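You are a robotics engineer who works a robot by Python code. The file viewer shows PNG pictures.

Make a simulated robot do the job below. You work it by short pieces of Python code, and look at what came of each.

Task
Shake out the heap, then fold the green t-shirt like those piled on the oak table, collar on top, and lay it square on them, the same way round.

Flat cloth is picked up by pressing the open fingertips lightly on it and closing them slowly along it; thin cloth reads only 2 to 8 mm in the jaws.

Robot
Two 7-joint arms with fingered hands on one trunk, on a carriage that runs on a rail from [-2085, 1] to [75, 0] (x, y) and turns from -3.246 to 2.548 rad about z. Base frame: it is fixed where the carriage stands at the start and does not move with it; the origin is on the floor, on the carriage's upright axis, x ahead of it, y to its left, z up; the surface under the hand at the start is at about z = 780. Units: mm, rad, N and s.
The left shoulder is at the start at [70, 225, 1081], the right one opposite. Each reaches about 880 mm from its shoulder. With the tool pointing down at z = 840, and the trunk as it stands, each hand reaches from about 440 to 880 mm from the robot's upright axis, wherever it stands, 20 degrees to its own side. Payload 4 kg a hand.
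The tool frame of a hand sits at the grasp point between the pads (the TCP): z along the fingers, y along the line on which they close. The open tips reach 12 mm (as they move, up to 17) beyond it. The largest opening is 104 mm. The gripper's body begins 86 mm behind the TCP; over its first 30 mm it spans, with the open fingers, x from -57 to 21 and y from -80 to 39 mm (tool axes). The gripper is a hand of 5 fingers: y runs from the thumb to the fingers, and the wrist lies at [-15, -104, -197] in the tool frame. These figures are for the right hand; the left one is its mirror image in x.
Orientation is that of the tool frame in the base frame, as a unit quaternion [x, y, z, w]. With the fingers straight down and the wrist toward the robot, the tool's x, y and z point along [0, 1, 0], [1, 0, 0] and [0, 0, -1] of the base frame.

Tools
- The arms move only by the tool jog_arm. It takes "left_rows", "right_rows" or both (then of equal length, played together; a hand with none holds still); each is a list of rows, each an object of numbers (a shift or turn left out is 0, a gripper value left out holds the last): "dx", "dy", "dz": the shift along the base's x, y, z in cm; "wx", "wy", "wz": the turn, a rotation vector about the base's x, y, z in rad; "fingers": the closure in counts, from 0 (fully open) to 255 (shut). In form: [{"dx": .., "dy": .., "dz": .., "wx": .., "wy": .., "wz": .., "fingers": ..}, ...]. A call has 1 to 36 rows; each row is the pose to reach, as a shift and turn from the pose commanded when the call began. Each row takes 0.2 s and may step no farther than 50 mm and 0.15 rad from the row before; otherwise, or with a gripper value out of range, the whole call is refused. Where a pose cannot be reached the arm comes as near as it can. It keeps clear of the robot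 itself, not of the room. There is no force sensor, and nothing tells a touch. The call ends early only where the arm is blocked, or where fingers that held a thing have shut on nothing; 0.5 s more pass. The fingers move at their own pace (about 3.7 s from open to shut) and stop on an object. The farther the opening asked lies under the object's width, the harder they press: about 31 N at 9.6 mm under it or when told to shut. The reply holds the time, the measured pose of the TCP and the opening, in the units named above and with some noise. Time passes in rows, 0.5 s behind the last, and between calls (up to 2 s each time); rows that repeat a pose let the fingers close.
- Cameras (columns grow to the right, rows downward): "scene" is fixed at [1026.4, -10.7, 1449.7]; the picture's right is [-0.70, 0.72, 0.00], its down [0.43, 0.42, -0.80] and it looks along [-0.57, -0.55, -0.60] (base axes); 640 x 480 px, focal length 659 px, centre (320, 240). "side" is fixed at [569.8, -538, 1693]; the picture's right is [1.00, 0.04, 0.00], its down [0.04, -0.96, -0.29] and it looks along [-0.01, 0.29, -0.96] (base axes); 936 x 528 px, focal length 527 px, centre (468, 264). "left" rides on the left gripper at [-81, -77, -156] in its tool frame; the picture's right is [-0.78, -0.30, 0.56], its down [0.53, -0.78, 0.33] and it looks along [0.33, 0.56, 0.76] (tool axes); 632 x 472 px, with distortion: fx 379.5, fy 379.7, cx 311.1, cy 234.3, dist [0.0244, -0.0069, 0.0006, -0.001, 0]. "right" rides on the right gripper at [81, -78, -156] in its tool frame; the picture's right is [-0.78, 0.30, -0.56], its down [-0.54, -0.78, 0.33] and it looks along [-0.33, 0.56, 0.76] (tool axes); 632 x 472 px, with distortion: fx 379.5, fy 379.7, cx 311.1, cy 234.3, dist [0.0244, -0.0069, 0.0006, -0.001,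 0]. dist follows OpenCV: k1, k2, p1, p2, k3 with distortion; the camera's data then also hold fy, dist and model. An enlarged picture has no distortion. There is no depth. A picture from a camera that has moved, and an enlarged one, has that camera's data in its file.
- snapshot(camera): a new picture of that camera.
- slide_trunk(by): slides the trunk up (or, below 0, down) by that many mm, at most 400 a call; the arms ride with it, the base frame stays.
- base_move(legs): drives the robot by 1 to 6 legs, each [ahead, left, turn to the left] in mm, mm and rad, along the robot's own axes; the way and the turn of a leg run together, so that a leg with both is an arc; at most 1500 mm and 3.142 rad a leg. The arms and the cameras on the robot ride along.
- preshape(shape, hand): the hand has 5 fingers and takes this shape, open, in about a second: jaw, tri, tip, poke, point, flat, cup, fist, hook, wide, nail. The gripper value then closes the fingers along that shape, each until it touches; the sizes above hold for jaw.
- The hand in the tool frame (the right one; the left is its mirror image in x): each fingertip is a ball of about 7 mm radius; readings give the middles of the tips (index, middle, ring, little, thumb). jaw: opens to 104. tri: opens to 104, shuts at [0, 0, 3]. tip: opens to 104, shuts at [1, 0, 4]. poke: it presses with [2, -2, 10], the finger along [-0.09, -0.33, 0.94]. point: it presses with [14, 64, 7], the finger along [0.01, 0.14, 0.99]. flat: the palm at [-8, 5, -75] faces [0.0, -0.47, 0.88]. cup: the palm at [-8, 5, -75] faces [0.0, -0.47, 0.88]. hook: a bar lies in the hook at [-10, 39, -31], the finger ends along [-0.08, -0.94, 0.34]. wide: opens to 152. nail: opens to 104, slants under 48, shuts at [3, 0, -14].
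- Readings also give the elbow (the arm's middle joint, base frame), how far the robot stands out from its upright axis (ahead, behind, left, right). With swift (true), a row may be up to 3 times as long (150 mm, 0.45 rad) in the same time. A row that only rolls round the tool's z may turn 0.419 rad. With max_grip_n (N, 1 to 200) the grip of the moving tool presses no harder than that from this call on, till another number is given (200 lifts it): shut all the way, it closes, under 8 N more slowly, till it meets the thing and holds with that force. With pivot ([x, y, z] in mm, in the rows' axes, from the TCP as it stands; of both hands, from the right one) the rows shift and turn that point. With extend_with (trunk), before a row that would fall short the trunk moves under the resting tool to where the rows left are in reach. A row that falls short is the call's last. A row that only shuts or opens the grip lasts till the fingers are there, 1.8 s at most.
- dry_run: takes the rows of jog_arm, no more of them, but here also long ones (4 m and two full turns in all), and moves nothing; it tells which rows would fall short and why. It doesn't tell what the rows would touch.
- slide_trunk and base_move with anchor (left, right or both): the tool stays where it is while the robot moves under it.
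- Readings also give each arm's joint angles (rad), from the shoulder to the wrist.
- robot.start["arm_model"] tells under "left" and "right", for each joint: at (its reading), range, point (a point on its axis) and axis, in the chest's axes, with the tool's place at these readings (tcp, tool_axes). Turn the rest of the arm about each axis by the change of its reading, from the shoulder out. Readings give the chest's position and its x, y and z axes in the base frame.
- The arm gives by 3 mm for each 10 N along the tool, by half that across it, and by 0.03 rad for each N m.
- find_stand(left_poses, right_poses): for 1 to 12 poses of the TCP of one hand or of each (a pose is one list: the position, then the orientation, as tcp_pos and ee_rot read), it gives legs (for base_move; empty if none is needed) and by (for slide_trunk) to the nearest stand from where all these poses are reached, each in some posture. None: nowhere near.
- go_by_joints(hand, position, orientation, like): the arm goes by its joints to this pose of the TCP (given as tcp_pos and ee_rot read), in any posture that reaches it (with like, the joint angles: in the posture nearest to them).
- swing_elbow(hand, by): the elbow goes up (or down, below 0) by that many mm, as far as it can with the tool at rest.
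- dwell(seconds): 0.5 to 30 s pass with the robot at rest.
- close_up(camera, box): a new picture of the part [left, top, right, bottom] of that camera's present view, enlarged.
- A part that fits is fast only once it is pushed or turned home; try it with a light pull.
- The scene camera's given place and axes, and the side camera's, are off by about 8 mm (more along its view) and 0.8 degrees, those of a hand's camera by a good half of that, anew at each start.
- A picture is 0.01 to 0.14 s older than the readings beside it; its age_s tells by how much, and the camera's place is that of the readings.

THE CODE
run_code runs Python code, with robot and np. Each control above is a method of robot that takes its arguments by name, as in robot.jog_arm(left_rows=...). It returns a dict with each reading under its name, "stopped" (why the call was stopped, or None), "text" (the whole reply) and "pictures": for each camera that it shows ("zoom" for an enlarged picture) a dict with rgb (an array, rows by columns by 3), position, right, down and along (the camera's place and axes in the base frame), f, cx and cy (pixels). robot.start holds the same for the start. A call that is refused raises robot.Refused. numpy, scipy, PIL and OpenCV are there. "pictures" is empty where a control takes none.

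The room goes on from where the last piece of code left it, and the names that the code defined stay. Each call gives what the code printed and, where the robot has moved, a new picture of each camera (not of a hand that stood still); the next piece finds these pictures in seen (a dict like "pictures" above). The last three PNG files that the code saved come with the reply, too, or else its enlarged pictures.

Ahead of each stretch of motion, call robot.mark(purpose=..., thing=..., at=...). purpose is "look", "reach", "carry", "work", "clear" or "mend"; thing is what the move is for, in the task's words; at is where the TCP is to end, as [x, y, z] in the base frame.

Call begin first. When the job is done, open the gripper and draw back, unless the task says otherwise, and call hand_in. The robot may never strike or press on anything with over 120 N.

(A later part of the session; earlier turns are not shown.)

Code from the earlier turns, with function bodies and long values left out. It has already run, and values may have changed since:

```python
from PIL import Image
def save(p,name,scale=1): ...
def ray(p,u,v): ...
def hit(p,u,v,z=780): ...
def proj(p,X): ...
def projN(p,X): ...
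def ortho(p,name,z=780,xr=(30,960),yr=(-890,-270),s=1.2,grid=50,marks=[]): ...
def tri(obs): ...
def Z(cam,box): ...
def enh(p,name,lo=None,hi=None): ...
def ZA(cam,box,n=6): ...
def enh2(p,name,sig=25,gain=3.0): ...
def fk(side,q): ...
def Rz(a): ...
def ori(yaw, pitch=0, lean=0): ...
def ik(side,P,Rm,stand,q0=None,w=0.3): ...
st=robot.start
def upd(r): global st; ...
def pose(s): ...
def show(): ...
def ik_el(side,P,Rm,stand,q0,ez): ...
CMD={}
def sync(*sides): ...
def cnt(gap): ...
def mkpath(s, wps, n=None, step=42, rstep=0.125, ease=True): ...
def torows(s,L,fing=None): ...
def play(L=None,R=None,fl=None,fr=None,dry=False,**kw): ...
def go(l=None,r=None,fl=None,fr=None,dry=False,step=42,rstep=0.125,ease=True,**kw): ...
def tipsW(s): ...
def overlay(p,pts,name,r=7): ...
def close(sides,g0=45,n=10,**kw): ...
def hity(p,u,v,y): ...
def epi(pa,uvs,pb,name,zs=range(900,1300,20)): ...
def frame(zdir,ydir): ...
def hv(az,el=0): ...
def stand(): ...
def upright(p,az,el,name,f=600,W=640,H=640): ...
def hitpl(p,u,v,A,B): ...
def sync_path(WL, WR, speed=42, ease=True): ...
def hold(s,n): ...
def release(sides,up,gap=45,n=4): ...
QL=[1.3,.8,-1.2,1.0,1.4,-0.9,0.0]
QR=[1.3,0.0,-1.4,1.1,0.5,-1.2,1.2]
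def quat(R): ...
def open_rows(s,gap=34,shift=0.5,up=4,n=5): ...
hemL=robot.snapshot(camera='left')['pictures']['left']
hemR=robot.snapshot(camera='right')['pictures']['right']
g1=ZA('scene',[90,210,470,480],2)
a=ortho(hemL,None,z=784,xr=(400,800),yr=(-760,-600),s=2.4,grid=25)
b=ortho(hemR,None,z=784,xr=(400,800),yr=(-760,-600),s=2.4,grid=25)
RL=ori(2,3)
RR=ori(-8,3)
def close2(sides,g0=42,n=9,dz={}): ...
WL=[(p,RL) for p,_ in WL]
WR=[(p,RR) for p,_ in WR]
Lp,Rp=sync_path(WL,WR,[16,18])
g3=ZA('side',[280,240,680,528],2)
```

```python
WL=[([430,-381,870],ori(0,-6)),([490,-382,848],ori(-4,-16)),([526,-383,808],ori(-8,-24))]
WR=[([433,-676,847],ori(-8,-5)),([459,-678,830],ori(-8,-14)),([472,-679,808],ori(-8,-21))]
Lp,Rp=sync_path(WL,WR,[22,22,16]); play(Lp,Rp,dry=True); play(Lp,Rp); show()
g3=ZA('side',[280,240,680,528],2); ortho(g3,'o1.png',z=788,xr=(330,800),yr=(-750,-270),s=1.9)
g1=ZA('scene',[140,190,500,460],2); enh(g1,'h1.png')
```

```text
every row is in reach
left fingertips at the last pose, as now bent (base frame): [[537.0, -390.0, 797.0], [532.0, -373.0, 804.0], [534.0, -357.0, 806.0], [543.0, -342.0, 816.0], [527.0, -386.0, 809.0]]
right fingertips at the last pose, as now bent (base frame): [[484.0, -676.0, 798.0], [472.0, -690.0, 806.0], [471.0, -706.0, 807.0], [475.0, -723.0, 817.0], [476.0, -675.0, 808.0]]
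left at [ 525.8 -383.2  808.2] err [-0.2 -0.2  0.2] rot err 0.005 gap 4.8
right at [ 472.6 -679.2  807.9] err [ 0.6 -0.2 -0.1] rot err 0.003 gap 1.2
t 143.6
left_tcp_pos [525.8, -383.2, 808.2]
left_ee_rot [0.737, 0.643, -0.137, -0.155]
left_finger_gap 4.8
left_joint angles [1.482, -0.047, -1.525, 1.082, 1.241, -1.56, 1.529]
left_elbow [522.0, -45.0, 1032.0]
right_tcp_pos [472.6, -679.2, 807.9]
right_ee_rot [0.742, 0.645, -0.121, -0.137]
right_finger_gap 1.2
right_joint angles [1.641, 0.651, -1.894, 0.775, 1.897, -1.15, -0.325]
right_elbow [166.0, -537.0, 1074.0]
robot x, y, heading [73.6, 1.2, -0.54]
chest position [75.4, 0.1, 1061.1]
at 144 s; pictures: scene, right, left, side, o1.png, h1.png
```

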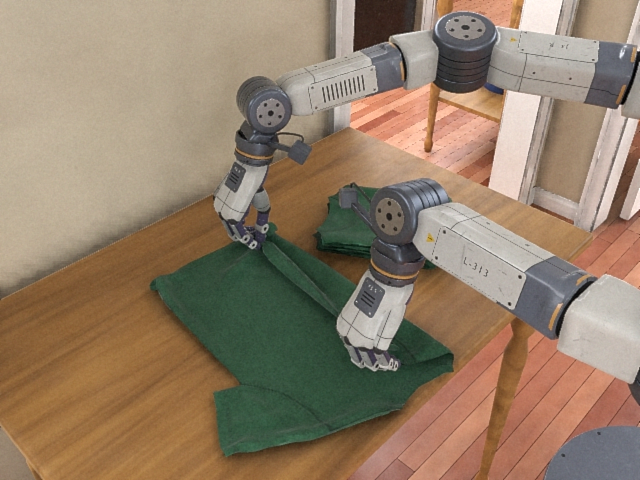

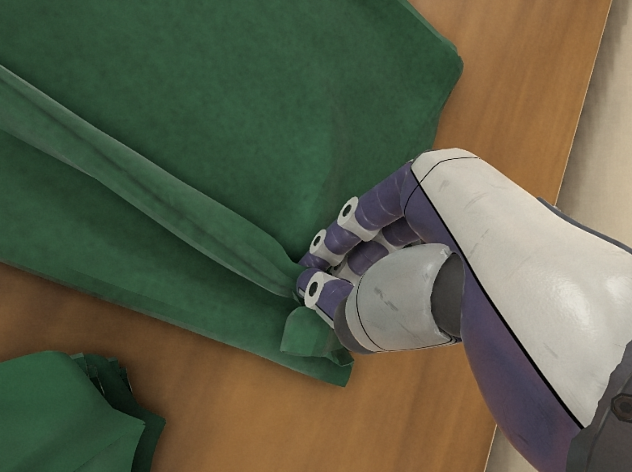

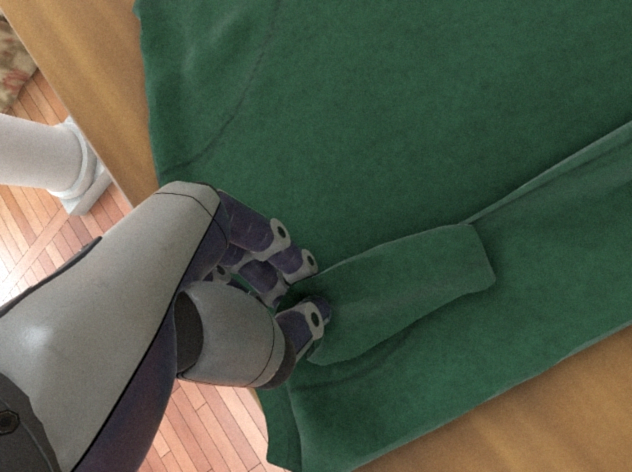

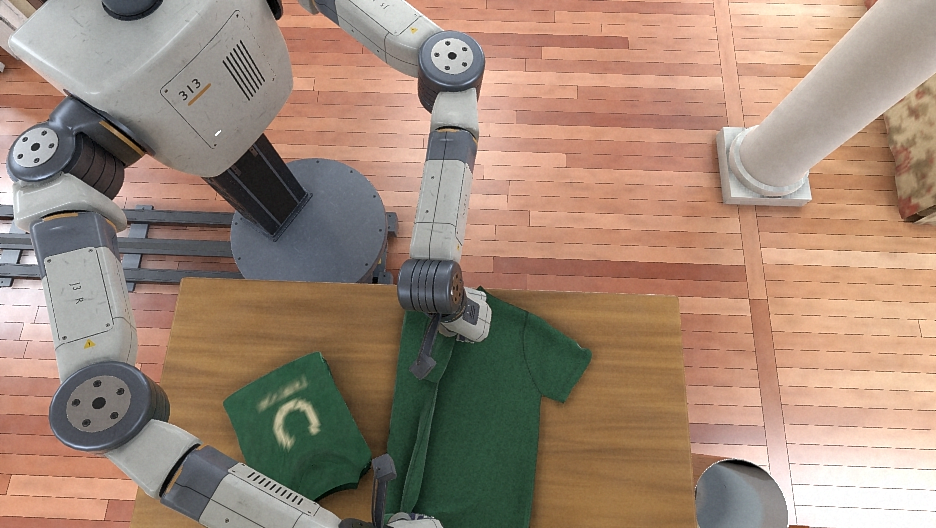

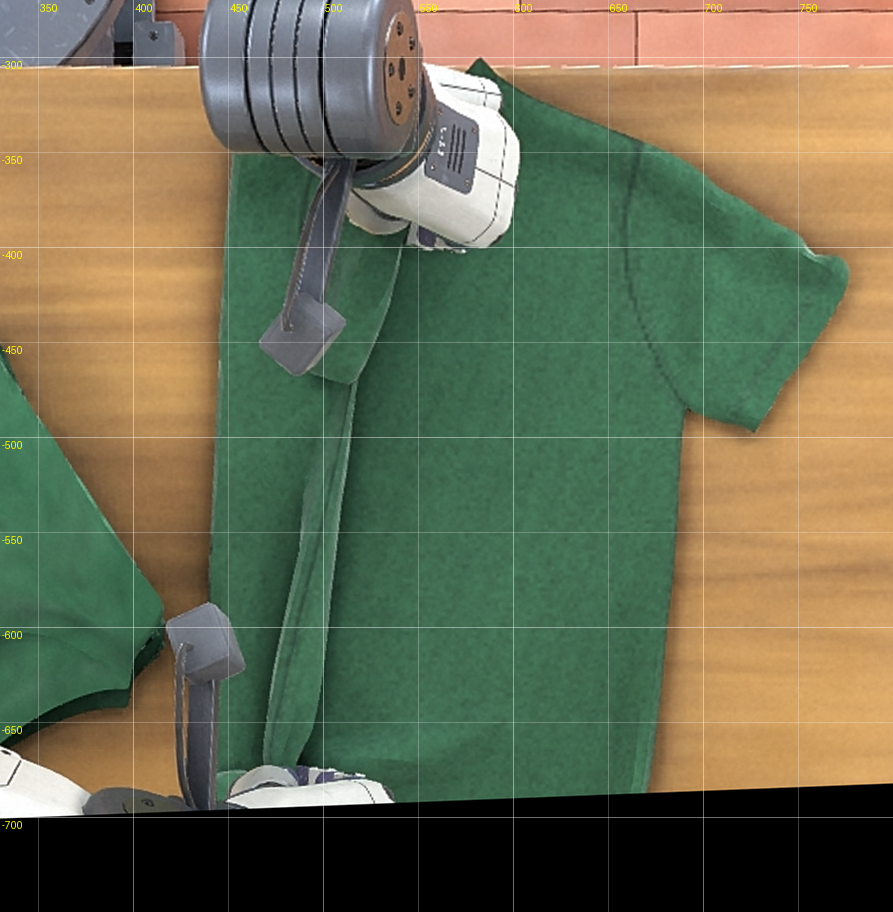

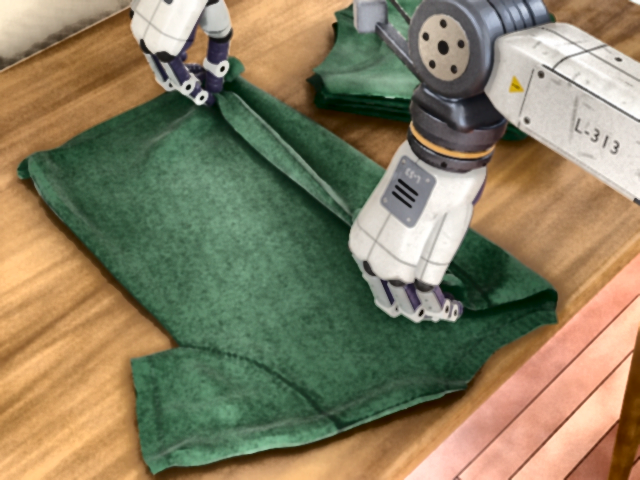

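```python
robot.mark(purpose='clear',thing='green t-shirt (first side)',at=[520,-520,880])
def open_to(s,gap,d,n=5):
    p,R=CMD[s]; g0=st[s+'_finger_gap']
    return [(p+np.array(d,float)*(i+1)/n,R) for i in range(n)],[cnt(g0+(gap-g0)*(i+1)/n) for i in range(n)]
L,fl=open_to('left',32,[0,0,7]); R,fr=open_to('right',32,[3,0,7])
play(L,R,fl,fr)
go(l=[([545,-388,850],ori(-10,-18)),([610,-405,890],ori(-20,-5))],r=[([485,-679,850],ori(-8,-14)),([520,-675,890],ori(-12,0))],fl=cnt(42),fr=cnt(42),step=28)
g3=ZA('side',[280,240,680,528],2); ortho(g3,'o1.png',z=788,xr=(330,800),yr=(-750,-270),s=1.9)
g1=ZA('scene',[140,190,500,460],2); enh(g1,'h1.png')
```

```text
left at [ 525.6 -383.1  815.5] err [-0.4 -0.1  0.5] rot err 0.005 gap 32.1
right at [ 474.1 -679.3  814.9] err [-0.9 -0.3 -0.1] rot err 0.003 gap 32.1
left at [ 610.3 -404.3  890. ] err [ 0.3  0.7 -0. ] rot err 0.007 gap 41.1
right at [ 520.  -674.9  890.3] err [0.  0.1 0.3] rot err 0.004 gap 40.8
at 147 s; pictures: scene, right, left, side, o1.png, h1.png
```

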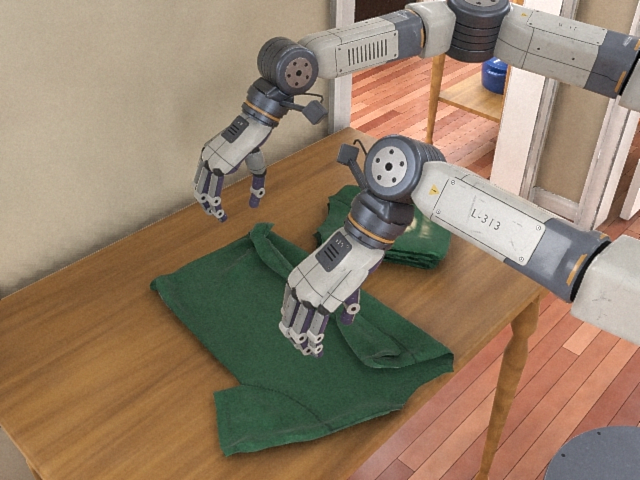

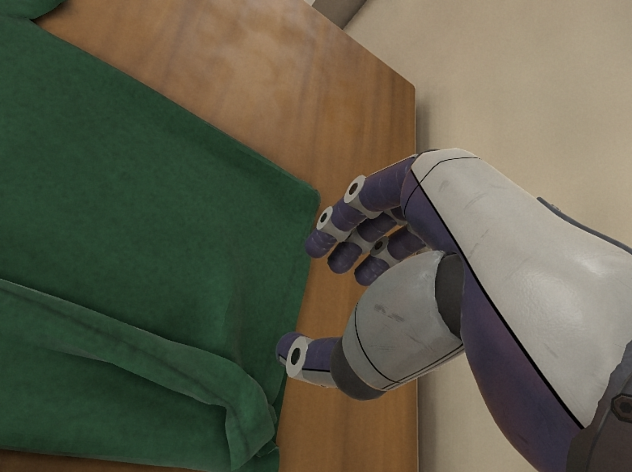

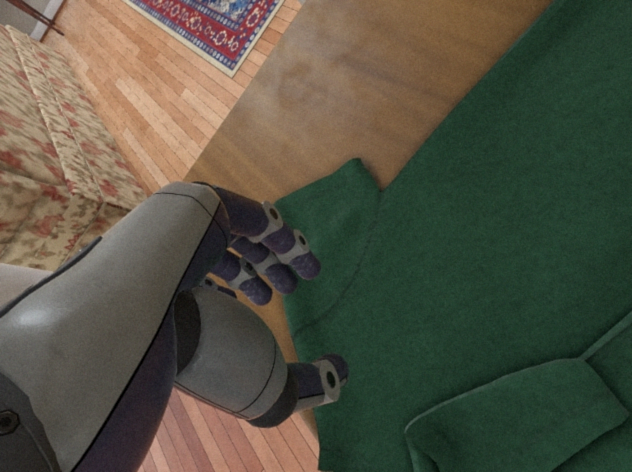

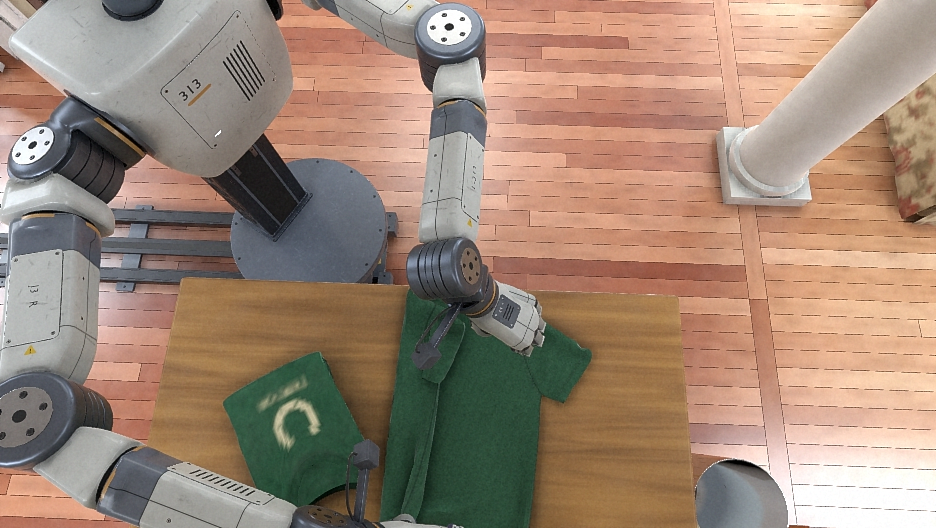

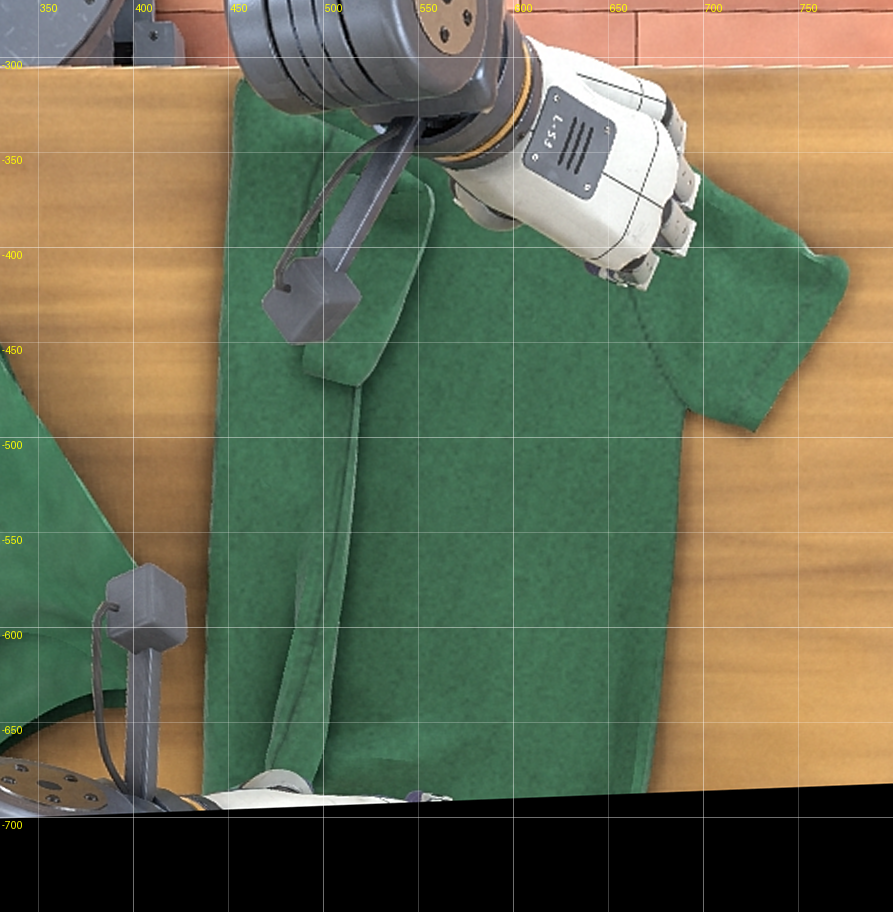

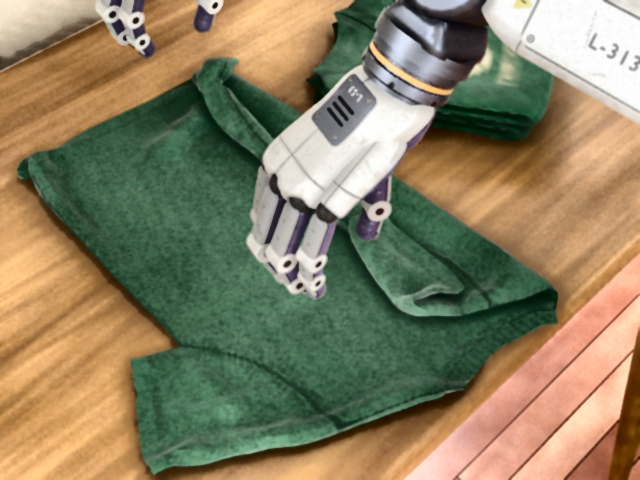

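```python
a=ZA('right',[20,240,330,472],2); b=ZA('scene',[215,205,335,295],2); c=robot.snapshot(camera='right')['pictures']['right']
enh(a,'h1.png'); enh(b,'h2.png'); ortho(c,'o1.png',z=786,xr=(400,720),yr=(-770,-560),s=3,grid=25)
```

```text
at 147 s; pictures: h1.png, h2.png, o1.png
```

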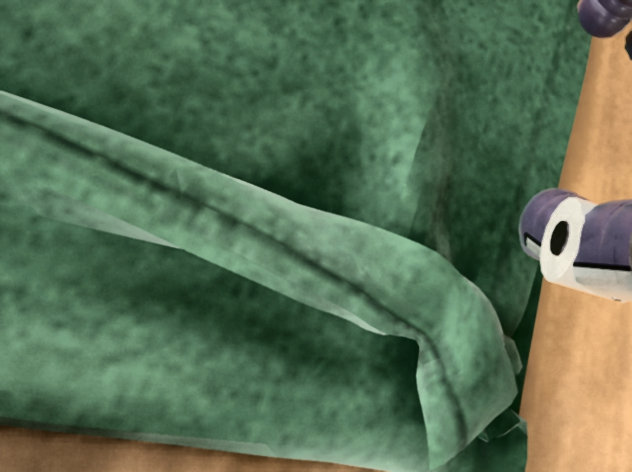

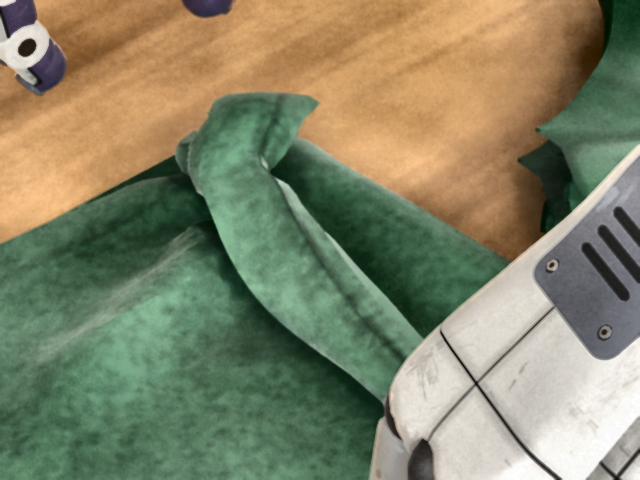

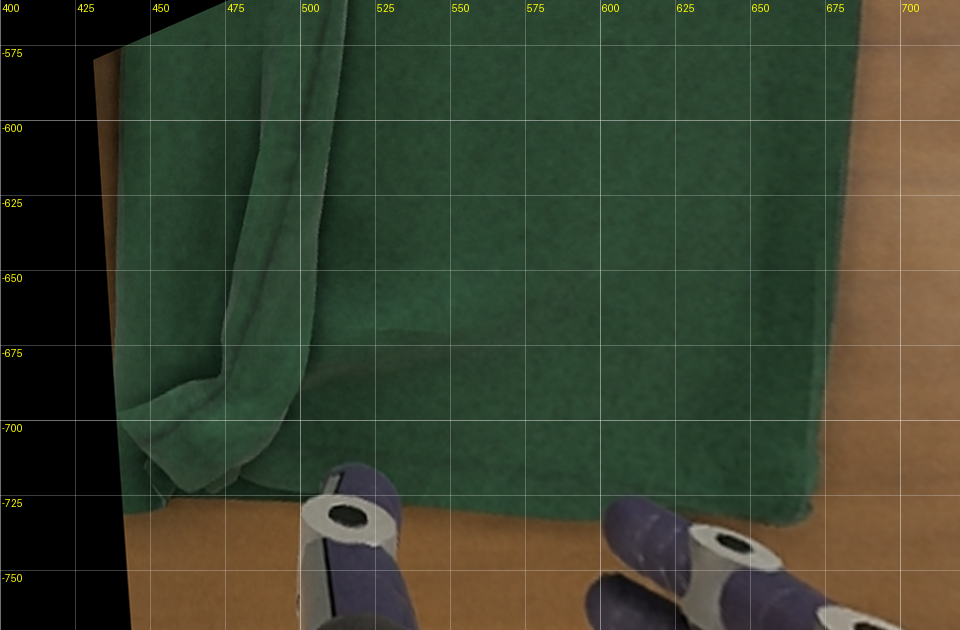

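```python
print('tip',tri([(a,430,468),(b,318,102)]))
print('kink',tri([(a,418,338),(b,265,160)]))
print('corner2',tri([(a,516,398),(b,217,98)]))
for th in [-45,-40,-30,-20,-12]:
    S_=(75,th,1040); print(th)
    print('  R',ik('right',[668,-668,792],ori(-18,-2),S_,QR),ik('right',[570,-675,808],ori(-10,20),S_,QR))
    print('  L',ik('left',[748,-435,792],ori(-30,-2),S_,QL),ik('left',[660,-420,865],ori(-30,12),S_,QL),ik('left',[490,-430,808],ori(10,20),S_,QL))
```

```text
tip (array([ 440.4, -685.3,  808.8]), [2.1, 2.1])
kink (array([ 472.5, -673.8,  809.3]), [1.7, 1.7])
corner2 (array([ 460.9, -709. ,  809.3]), [1.8, 1.8])
-45
  R (array([ 1.45, -0.11, -1.18,  0.12,  1.31, -0.7 , -0.3 ]), 66.4, array([ 240., -407., 1007.])) (array([ 1.22,  0.26, -0.81,  0.68,  1.29, -0.76, -0.54]), 0.0, array([ 138., -484.,  937.]))
  L (array([ 1.43,  0.28, -1.4 ,  0.82,  0.92, -1.15,  0.89]), 0.0, array([570., -69., 996.])) (array([ 1.36,  0.43, -1.27,  1.48,  0.55, -1.47,  1.22]), 0.0, array([591., -23., 980.])) (array([ 1.6 , -0.14, -1.87,  1.24,  0.96, -1.98,  2.26]), 0.0, array([ 473., -173., 1043.]))
-40
  R (array([ 1.45, -0.02, -1.04,  0.12,  1.2 , -0.76, -0.32]), 51.2, array([ 258., -418., 1009.])) (array([ 1.16,  0.44, -0.85,  0.86,  1.29, -0.75, -0.41]), 0.0, array([ 125., -507.,  928.]))
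  L (array([ 1.46,  0.09, -1.46,  0.61,  1.  , -1.08,  0.8 ]), 0.0, array([ 541.,  -81., 1005.])) (array([ 1.41,  0.3 , -1.33,  1.37,  0.58, -1.41,  1.21]), 0.0, array([576., -20., 990.])) (array([ 1.54, -0.25, -1.8 ,  1.13,  0.84, -1.98,  2.16]), 0.0, array([ 456., -159., 1024.]))
-30
  R (array([ 1.45,  0.17, -0.82,  0.12,  1.04, -0.87, -0.36]), 22.6, array([ 293., -436., 1013.])) (array([ 1.06,  0.77, -0.87,  1.12,  1.31, -0.72, -0.24]), 0.0, array([ 109., -540.,  927.]))
  L (array([ 1.48, -0.32, -1.53,  0.12,  1.18, -0.9 ,  0.56]), 15.2, array([ 459., -106., 1013.])) (array([ 1.44,  0.03, -1.37,  1.14,  0.61, -1.3 ,  1.15]), 0.0, array([ 537.,  -17., 1001.])) (array([ 1.36, -0.37, -1.57,  1.08,  0.46, -1.96,  1.94]), 19.5, array([ 439., -114.,  974.]))
-20
  R (array([ 1.39,  0.46, -0.89,  0.33,  1.11, -1.  , -0.28]), 0.0, array([ 306., -471.,  996.])) (array([ 0.73,  0.95, -0.43,  1.29,  1.2 , -0.81, -0.22]), 0.0, array([ 113., -541.,  899.]))
  L (array([ 1.46, -0.37, -1.57,  0.32,  1.11, -0.82,  0.69]), 47.9, array([ 458.,  -51., 1007.])) (array([ 1.49, -0.25, -1.44,  0.86,  0.69, -1.15,  1.07]), 0.0, array([ 486.,  -21., 1018.])) (array([ 1.33, -0.37, -1.57,  1.24,  0.41, -1.81,  1.92]), 63.7, array([452., -49., 966.]))
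-12
  R (array([ 1.26,  0.8 , -0.94,  0.71,  1.18, -1.05, -0.09]), 0.0, array([ 282., -513.,  974.])) (array([ 1.04,  1.39, -1.17,  1.39,  1.58, -0.43, -0.1 ]), 0.0, array([  99., -574., 1006.]))
  L (array([ 1.44, -0.37, -1.57,  0.52,  1.01, -0.75,  0.8 ]), 81.4, array([461.,   3., 998.])) (array([ 1.55, -0.37, -1.57,  0.81,  0.81, -0.99,  1.09]), 19.2, array([ 463.,    2., 1033.])) (array([ 1.29, -0.37, -1.57,  1.35,  0.35, -1.67,  1.89]), 97.8, array([451.,   5., 953.]))
at 147 s; pictures: none, as the robot has not moved
```

```python
robot.mark(purpose='work',thing='green t-shirt (smooth the curled corner of the first side)',at=[497,-682,804])
Rs=ori(-4,-10)
go(r=[([420,-682,865],Rs),([392,-682,816],Rs)],step=32)
go(r=[([443,-682,814],Rs),([480,-683,811],Rs),([499,-684,804],Rs)],step=16)
go(r=[([508,-684,835],Rs),([570,-682,880],ori(-12,-4))],step=28)
a=ZA('right',[20,240,330,472],2); b=ZA('scene',[195,205,335,310],2); c=robot.snapshot(camera='right')['pictures']['right']
enh(b,'h2.png'); ortho(c,'o1.png',z=786,xr=(400,720),yr=(-770,-560),s=3,grid=25)
```

```text
right at [ 392.  -682.3  815.2] err [ 0.  -0.3 -0.8] rot err 0.004 gap 41.1
right at [ 499.4 -683.6  803.6] err [ 0.4  0.4 -0.4] rot err 0.004 gap 41.1
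right at [ 569.8 -682.2  879.8] err [-0.2 -0.2 -0.2] rot err 0.004 gap 41.1
at 153 s; pictures: scene, right, side, h2.png, o1.png
```

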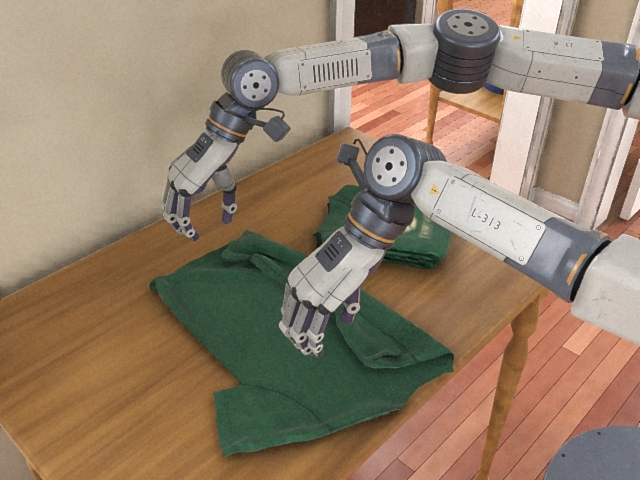

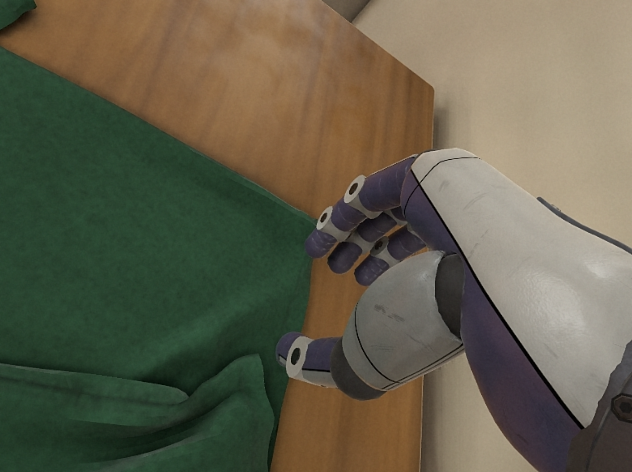

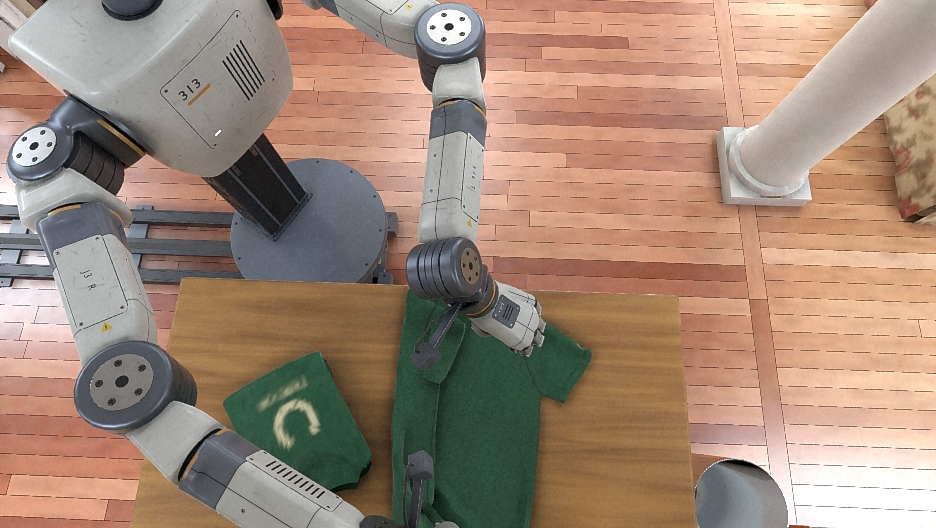

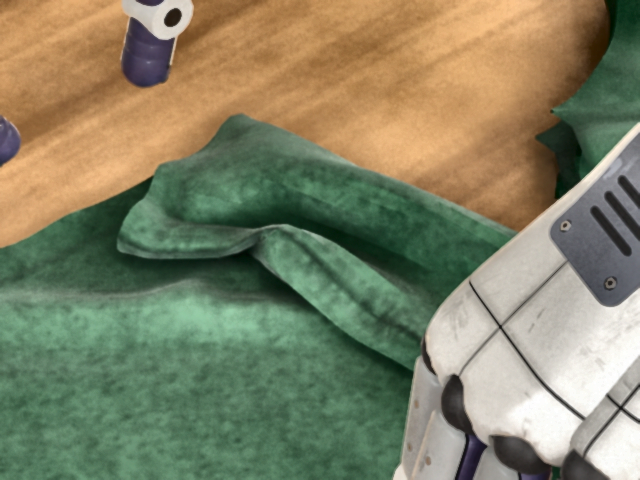

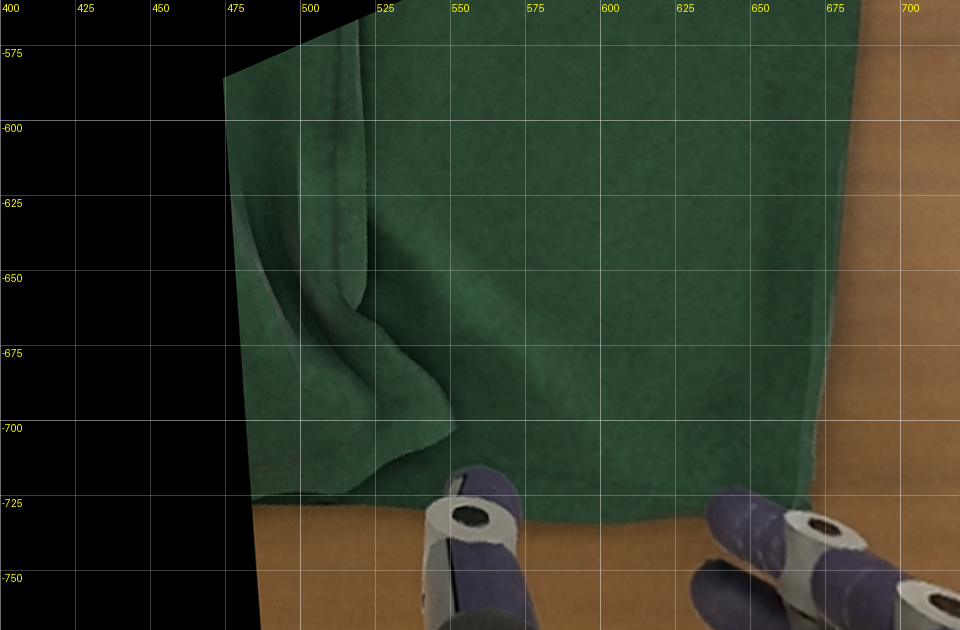

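```python
g3=ZA('side',[280,240,680,528],2); ortho(g3,'o1.png',z=788,xr=(380,800),yr=(-750,-270),s=1.9,grid=25)
g1=ZA('scene',[140,190,500,460],2); ortho(g1,'o2.png',z=788,xr=(380,800),yr=(-750,-270),s=1.9,grid=25)
```

```text
at 153 s; pictures: o1.png, o2.png
```

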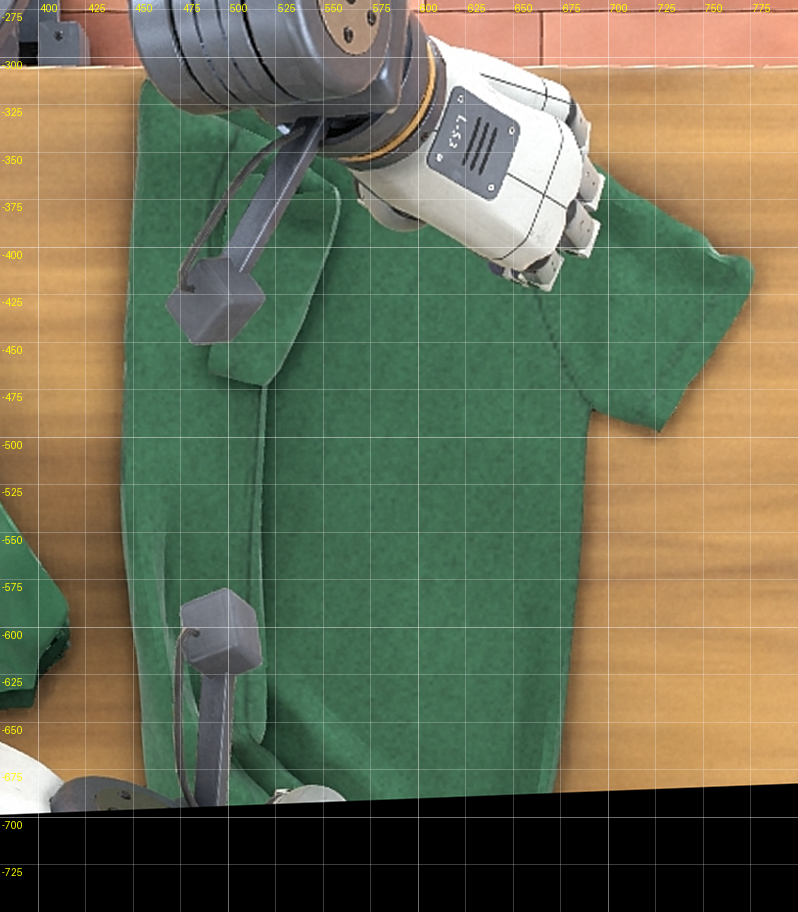

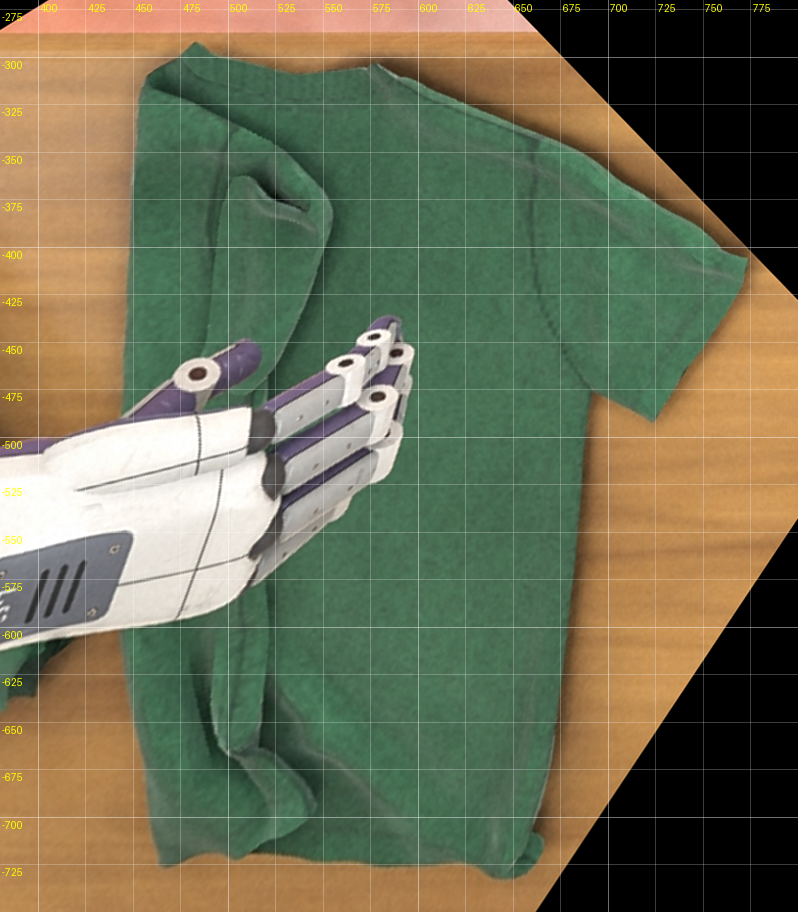

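```python
robot.mark(purpose='reach',thing='green t-shirt (second side, near the hem)',at=[666,-676,792])
upd(robot.base_move(legs=[[0,0,np.radians(-14)-st['robot x, y, heading'][2]]],anchor='right')); sync(); show()
RR=ori(-14,-3)
go(r=[([666,-676,840],RR),([666,-676,791],RR)],dry=True)
go(r=[([666,-676,835],RR)],step=28)
T=tipsW('right').copy(); c=robot.snapshot(camera='right')['pictures']['right']
ortho(c,'o1.png',z=786,xr=(580,760),yr=(-760,-600),s=4,grid=25,marks=T)
```

```text
t 155.7
left_tcp_pos [703.7, -233.9, 890.3]
left_ee_rot [0.727, 0.685, -0.03, -0.034]
left_finger_gap 41.1
left_joint angles [1.627, -0.033, -1.548, 1.038, 1.079, -1.45, 1.276]
left_elbow [519.0, 90.0, 1080.0]
right_tcp_pos [567.1, -683.9, 880.1]
right_ee_rot [0.779, 0.626, -0.022, -0.026]
right_finger_gap 41.1
right_joint angles [1.845, 1.108, -1.951, 1.068, 1.803, -0.939, -0.115]
right_elbow [177.0, -562.0, 1099.0]
robot x, y, heading [77.9, -2.0, -0.242]
chest position [75.2, -0.1, 1060.7]
every row is in reach
right fingertips at the last pose, as now bent (base frame): [[695.0, -676.0, 786.0], [690.0, -693.0, 786.0], [687.0, -710.0, 790.0], [686.0, -725.0, 802.0], [638.0, -669.0, 790.0]]
right at [ 665.5 -675.8  835. ] err [-0.5  0.2  0. ] rot err 0.004 gap 41.1
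at 157 s; pictures: scene, right, left, side, o1.png
```

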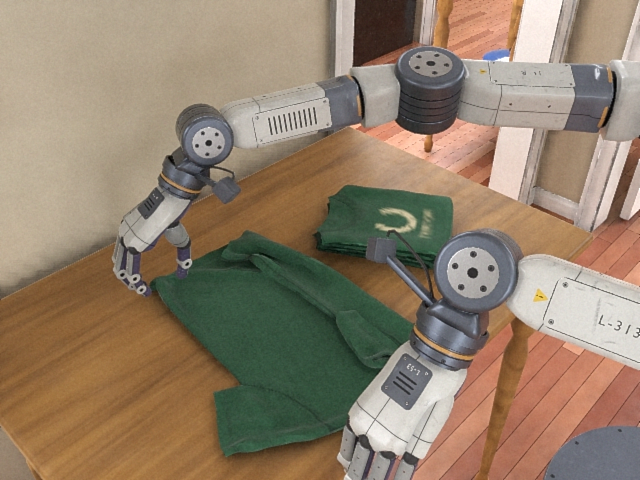

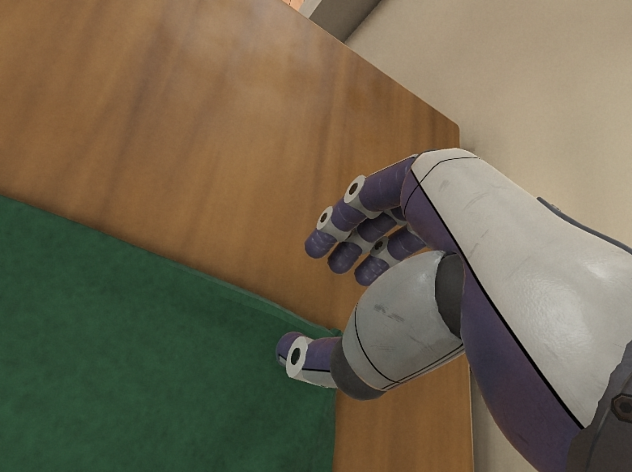

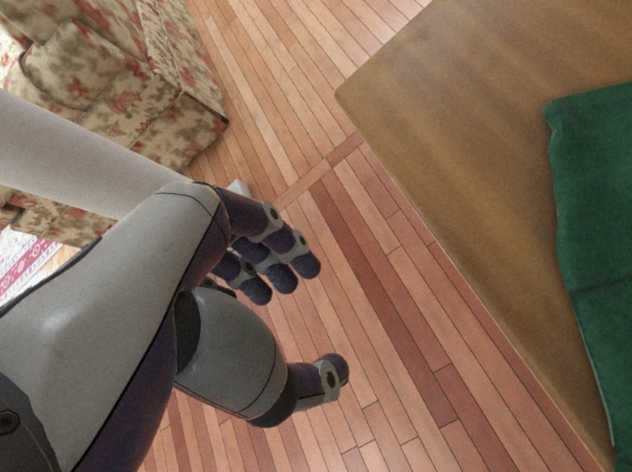

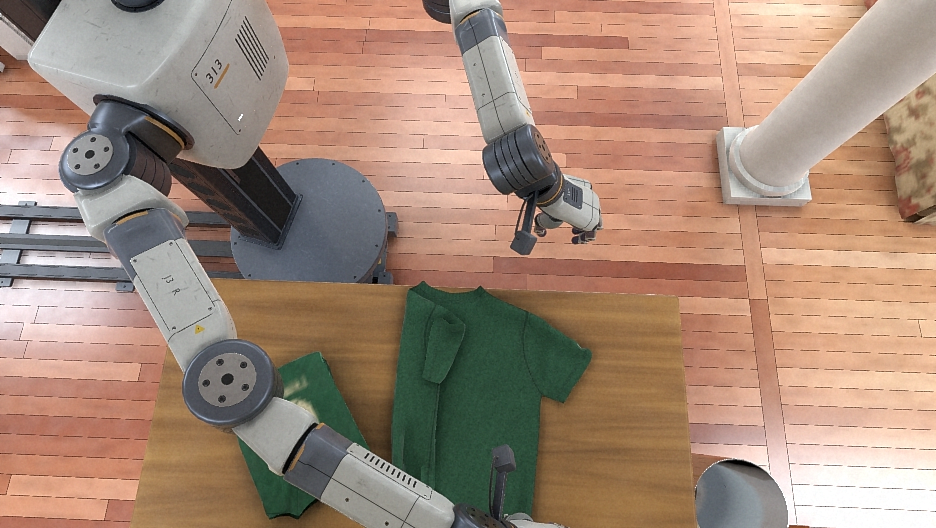

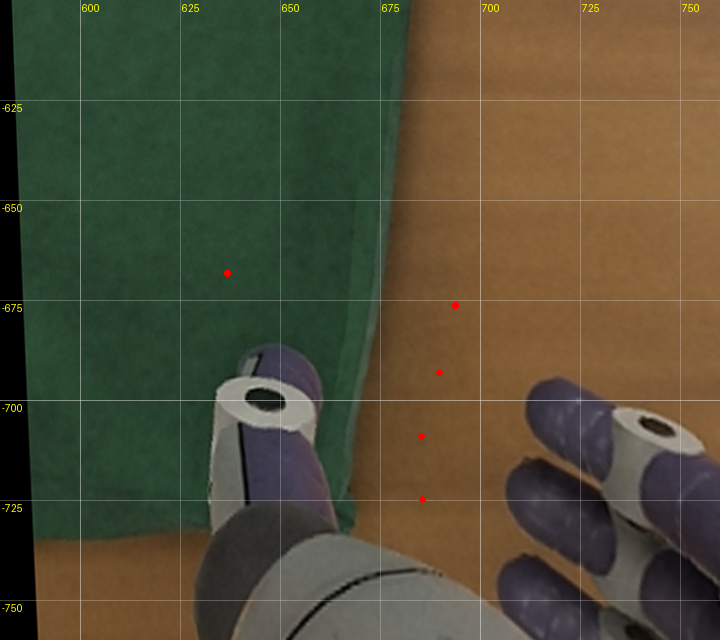

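```python
go(r=[([669,-679,791.5],RR)],step=15)
def close3(sides,g0=42,n=9,d={}):
    f=[int(x) for x in np.linspace(cnt(g0),255,n+1)[1:]]+[255,255]
    def rows(s): return [(CMD[s][0]+np.array(d.get(s,[0,0,0]),float)*min(1,(i+1)/n),CMD[s][1]) for i in range(len(f))]
    return play(rows('left') if 'l' in sides else None,rows('right') if 'r' in sides else None,f,f)
close3('r',d=dict(right=[-9,2,-0.5])); print(st['right_fingertips'])
robot.mark(purpose='work',thing='green t-shirt (fold the second side in)',at=[640,-677,828])
go(r=[([655,-677,812],ori(-16,8)),([638,-677,828],ori(-22,24))],step=14)
a=Z('right',[100,150,430,400])
print(ik('right',[638,-677,828],ori(-22,24),(75,-41,1060),st['right_joint angles']),ik('left',[748,-435,792],ori(-32,-2),(75,-41,1060),st['left_joint angles']))
```

```text
right at [ 668.9 -678.9  791.8] err [-0.1  0.1  0.3] rot err 0.004 gap 41.1
right at [ 660.4 -676.5  791.8] err [0.4 0.5 0.8] rot err 0.003 gap 0.0
[[5.7, 3.4, 4.2], [-10.7, 0.0, 5.2], [-27.5, 0.1, 0.6], [-43.4, 1.4, -12.9], [0.0, -4.7, 4.7]]
right at [ 638.4 -676.   827.6] err [ 0.4  1.  -0.4] rot err 0.003 gap 0.0
(array([ 1.41,  0.26, -1.52,  0.57,  1.52, -0.38, -0.05]), 0.0, array([ 185., -483., 1008.])) (array([ 1.46,  0.14, -1.56,  0.65,  1.08, -1.02,  0.81]), 0.0, array([ 548.,  -77., 1023.]))
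at 164 s; pictures: scene, right, side, 275_zoom.png
```

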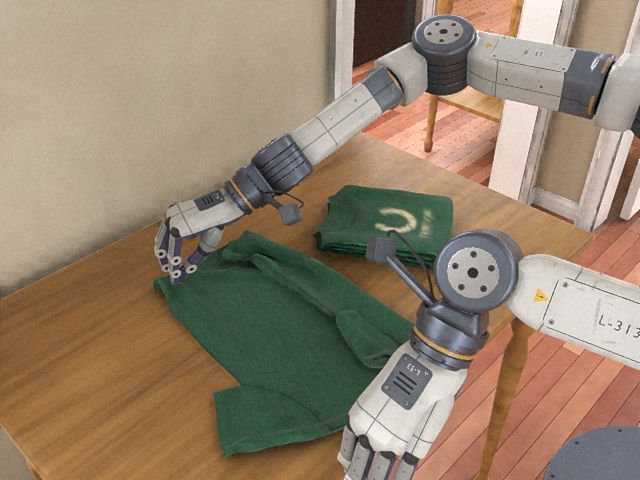

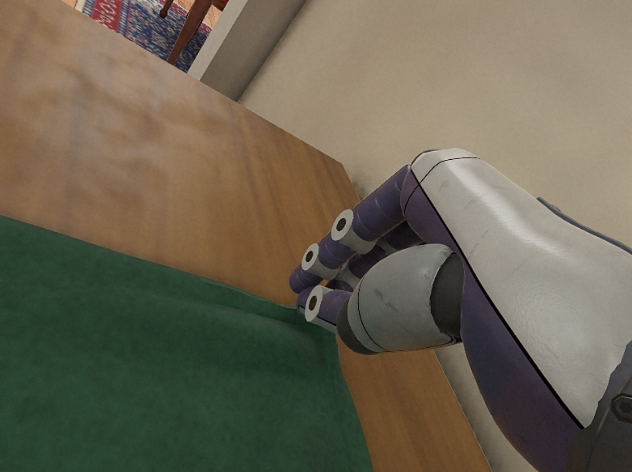

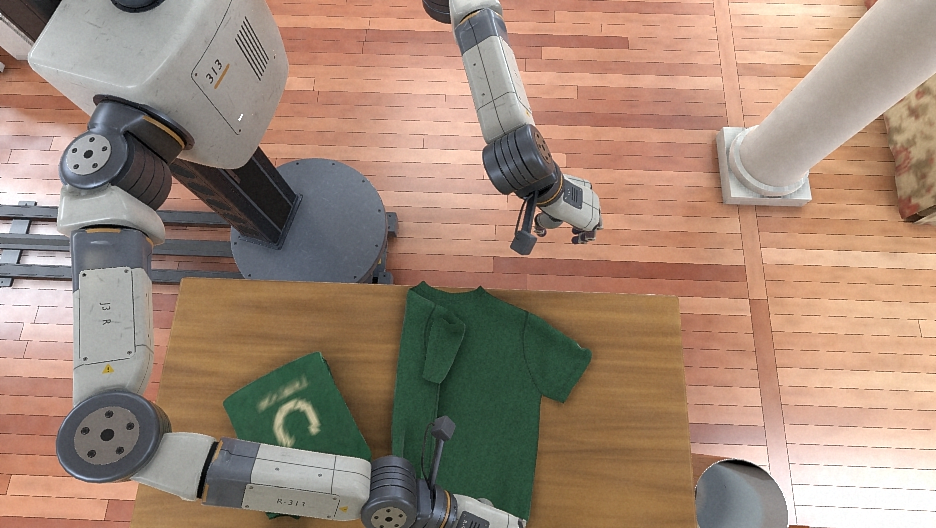

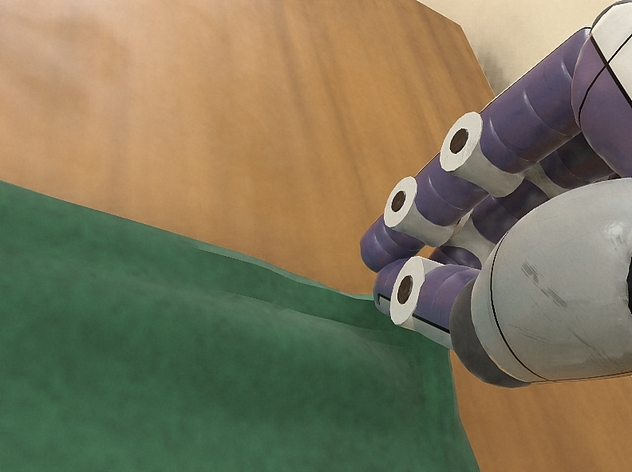

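```python
c=robot.snapshot(camera='right')['pictures']['right']
ortho(c,'o1.png',z=786,xr=(580,760),yr=(-760,-600),s=4,grid=25)
g1=ZA('scene',[135,240,275,345],2); enh(g1,'h1.png'); ortho(g1,'o2.png',z=786,xr=(580,760),yr=(-760,-600),s=4,grid=25)
```

```text
at 164 s; pictures: o1.png, h1.png, o2.png
```

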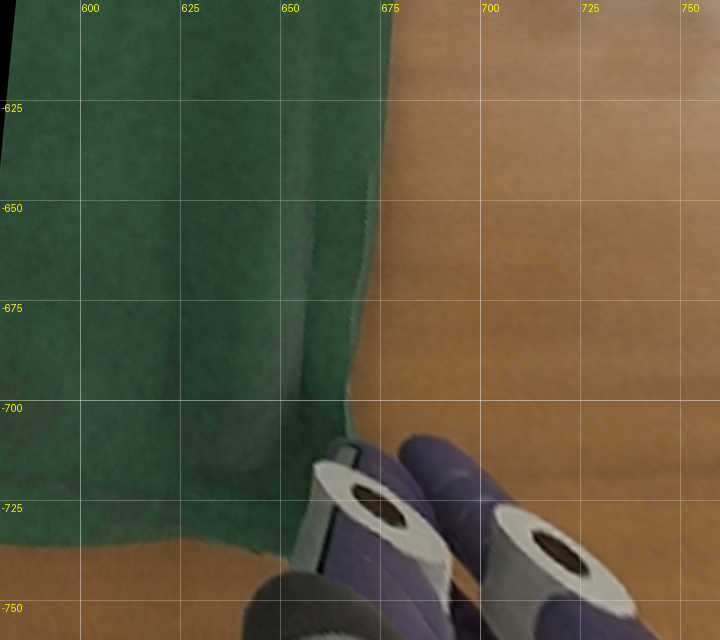

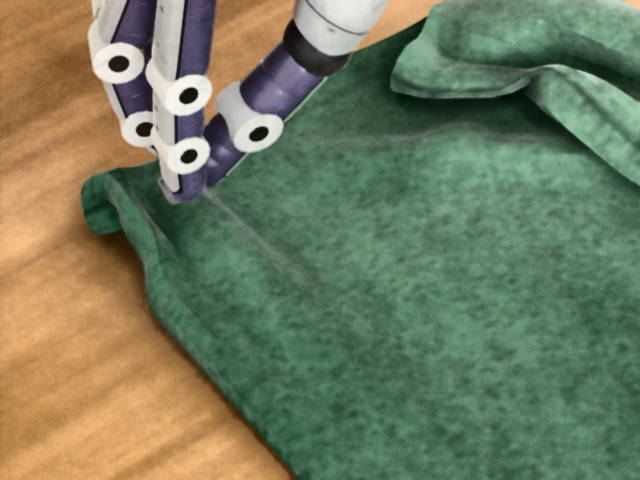

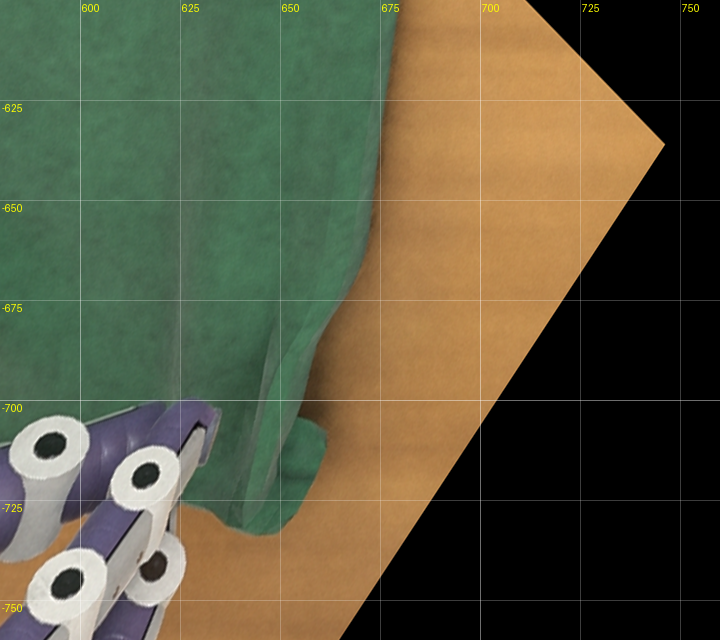

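```python
robot.mark(purpose='mend',thing='green t-shirt (second side, pinch again)',at=[658,-678,790])
RR=ori(-14,0)
go(r=[([658,-678,822],RR)],fr=cnt(44),rstep=0.08)
print(st['right_finger_gap'])
go(r=[([658,-678,790],RR)],step=12); print(tipsW('right').round(1))
r=close3('r',g0=44); print(st['right_fingertips'])
a=Z('right',[100,150,430,400])
```

```text
right at [ 658.1 -677.6  822. ] err [0.1 0.4 0. ] rot err 0.004 gap 44.1
44.1
right at [ 658.2 -678.1  791.7] err [ 0.2 -0.1  1.7] rot err 0.006 gap 44.4
[[ 688.  -679.6  788. ]
 [ 683.6 -695.6  787.7]
 [ 681.1 -711.2  790.5]
 [ 676.9 -727.9  803.6]
 [ 629.1 -671.1  787.7]]
right at [ 658.3 -677.8  790.6] err [0.3 0.2 0.6] rot err 0.007 gap 4.2
[[8.5, 8.0, 2.5], [-11.7, 14.0, 3.5], [-27.1, 5.0, 1.2], [-42.7, 7.9, -12.1], [-3.6, 5.1, -2.5]]
at 170 s; pictures: scene, right, side, 283_zoom.png
```

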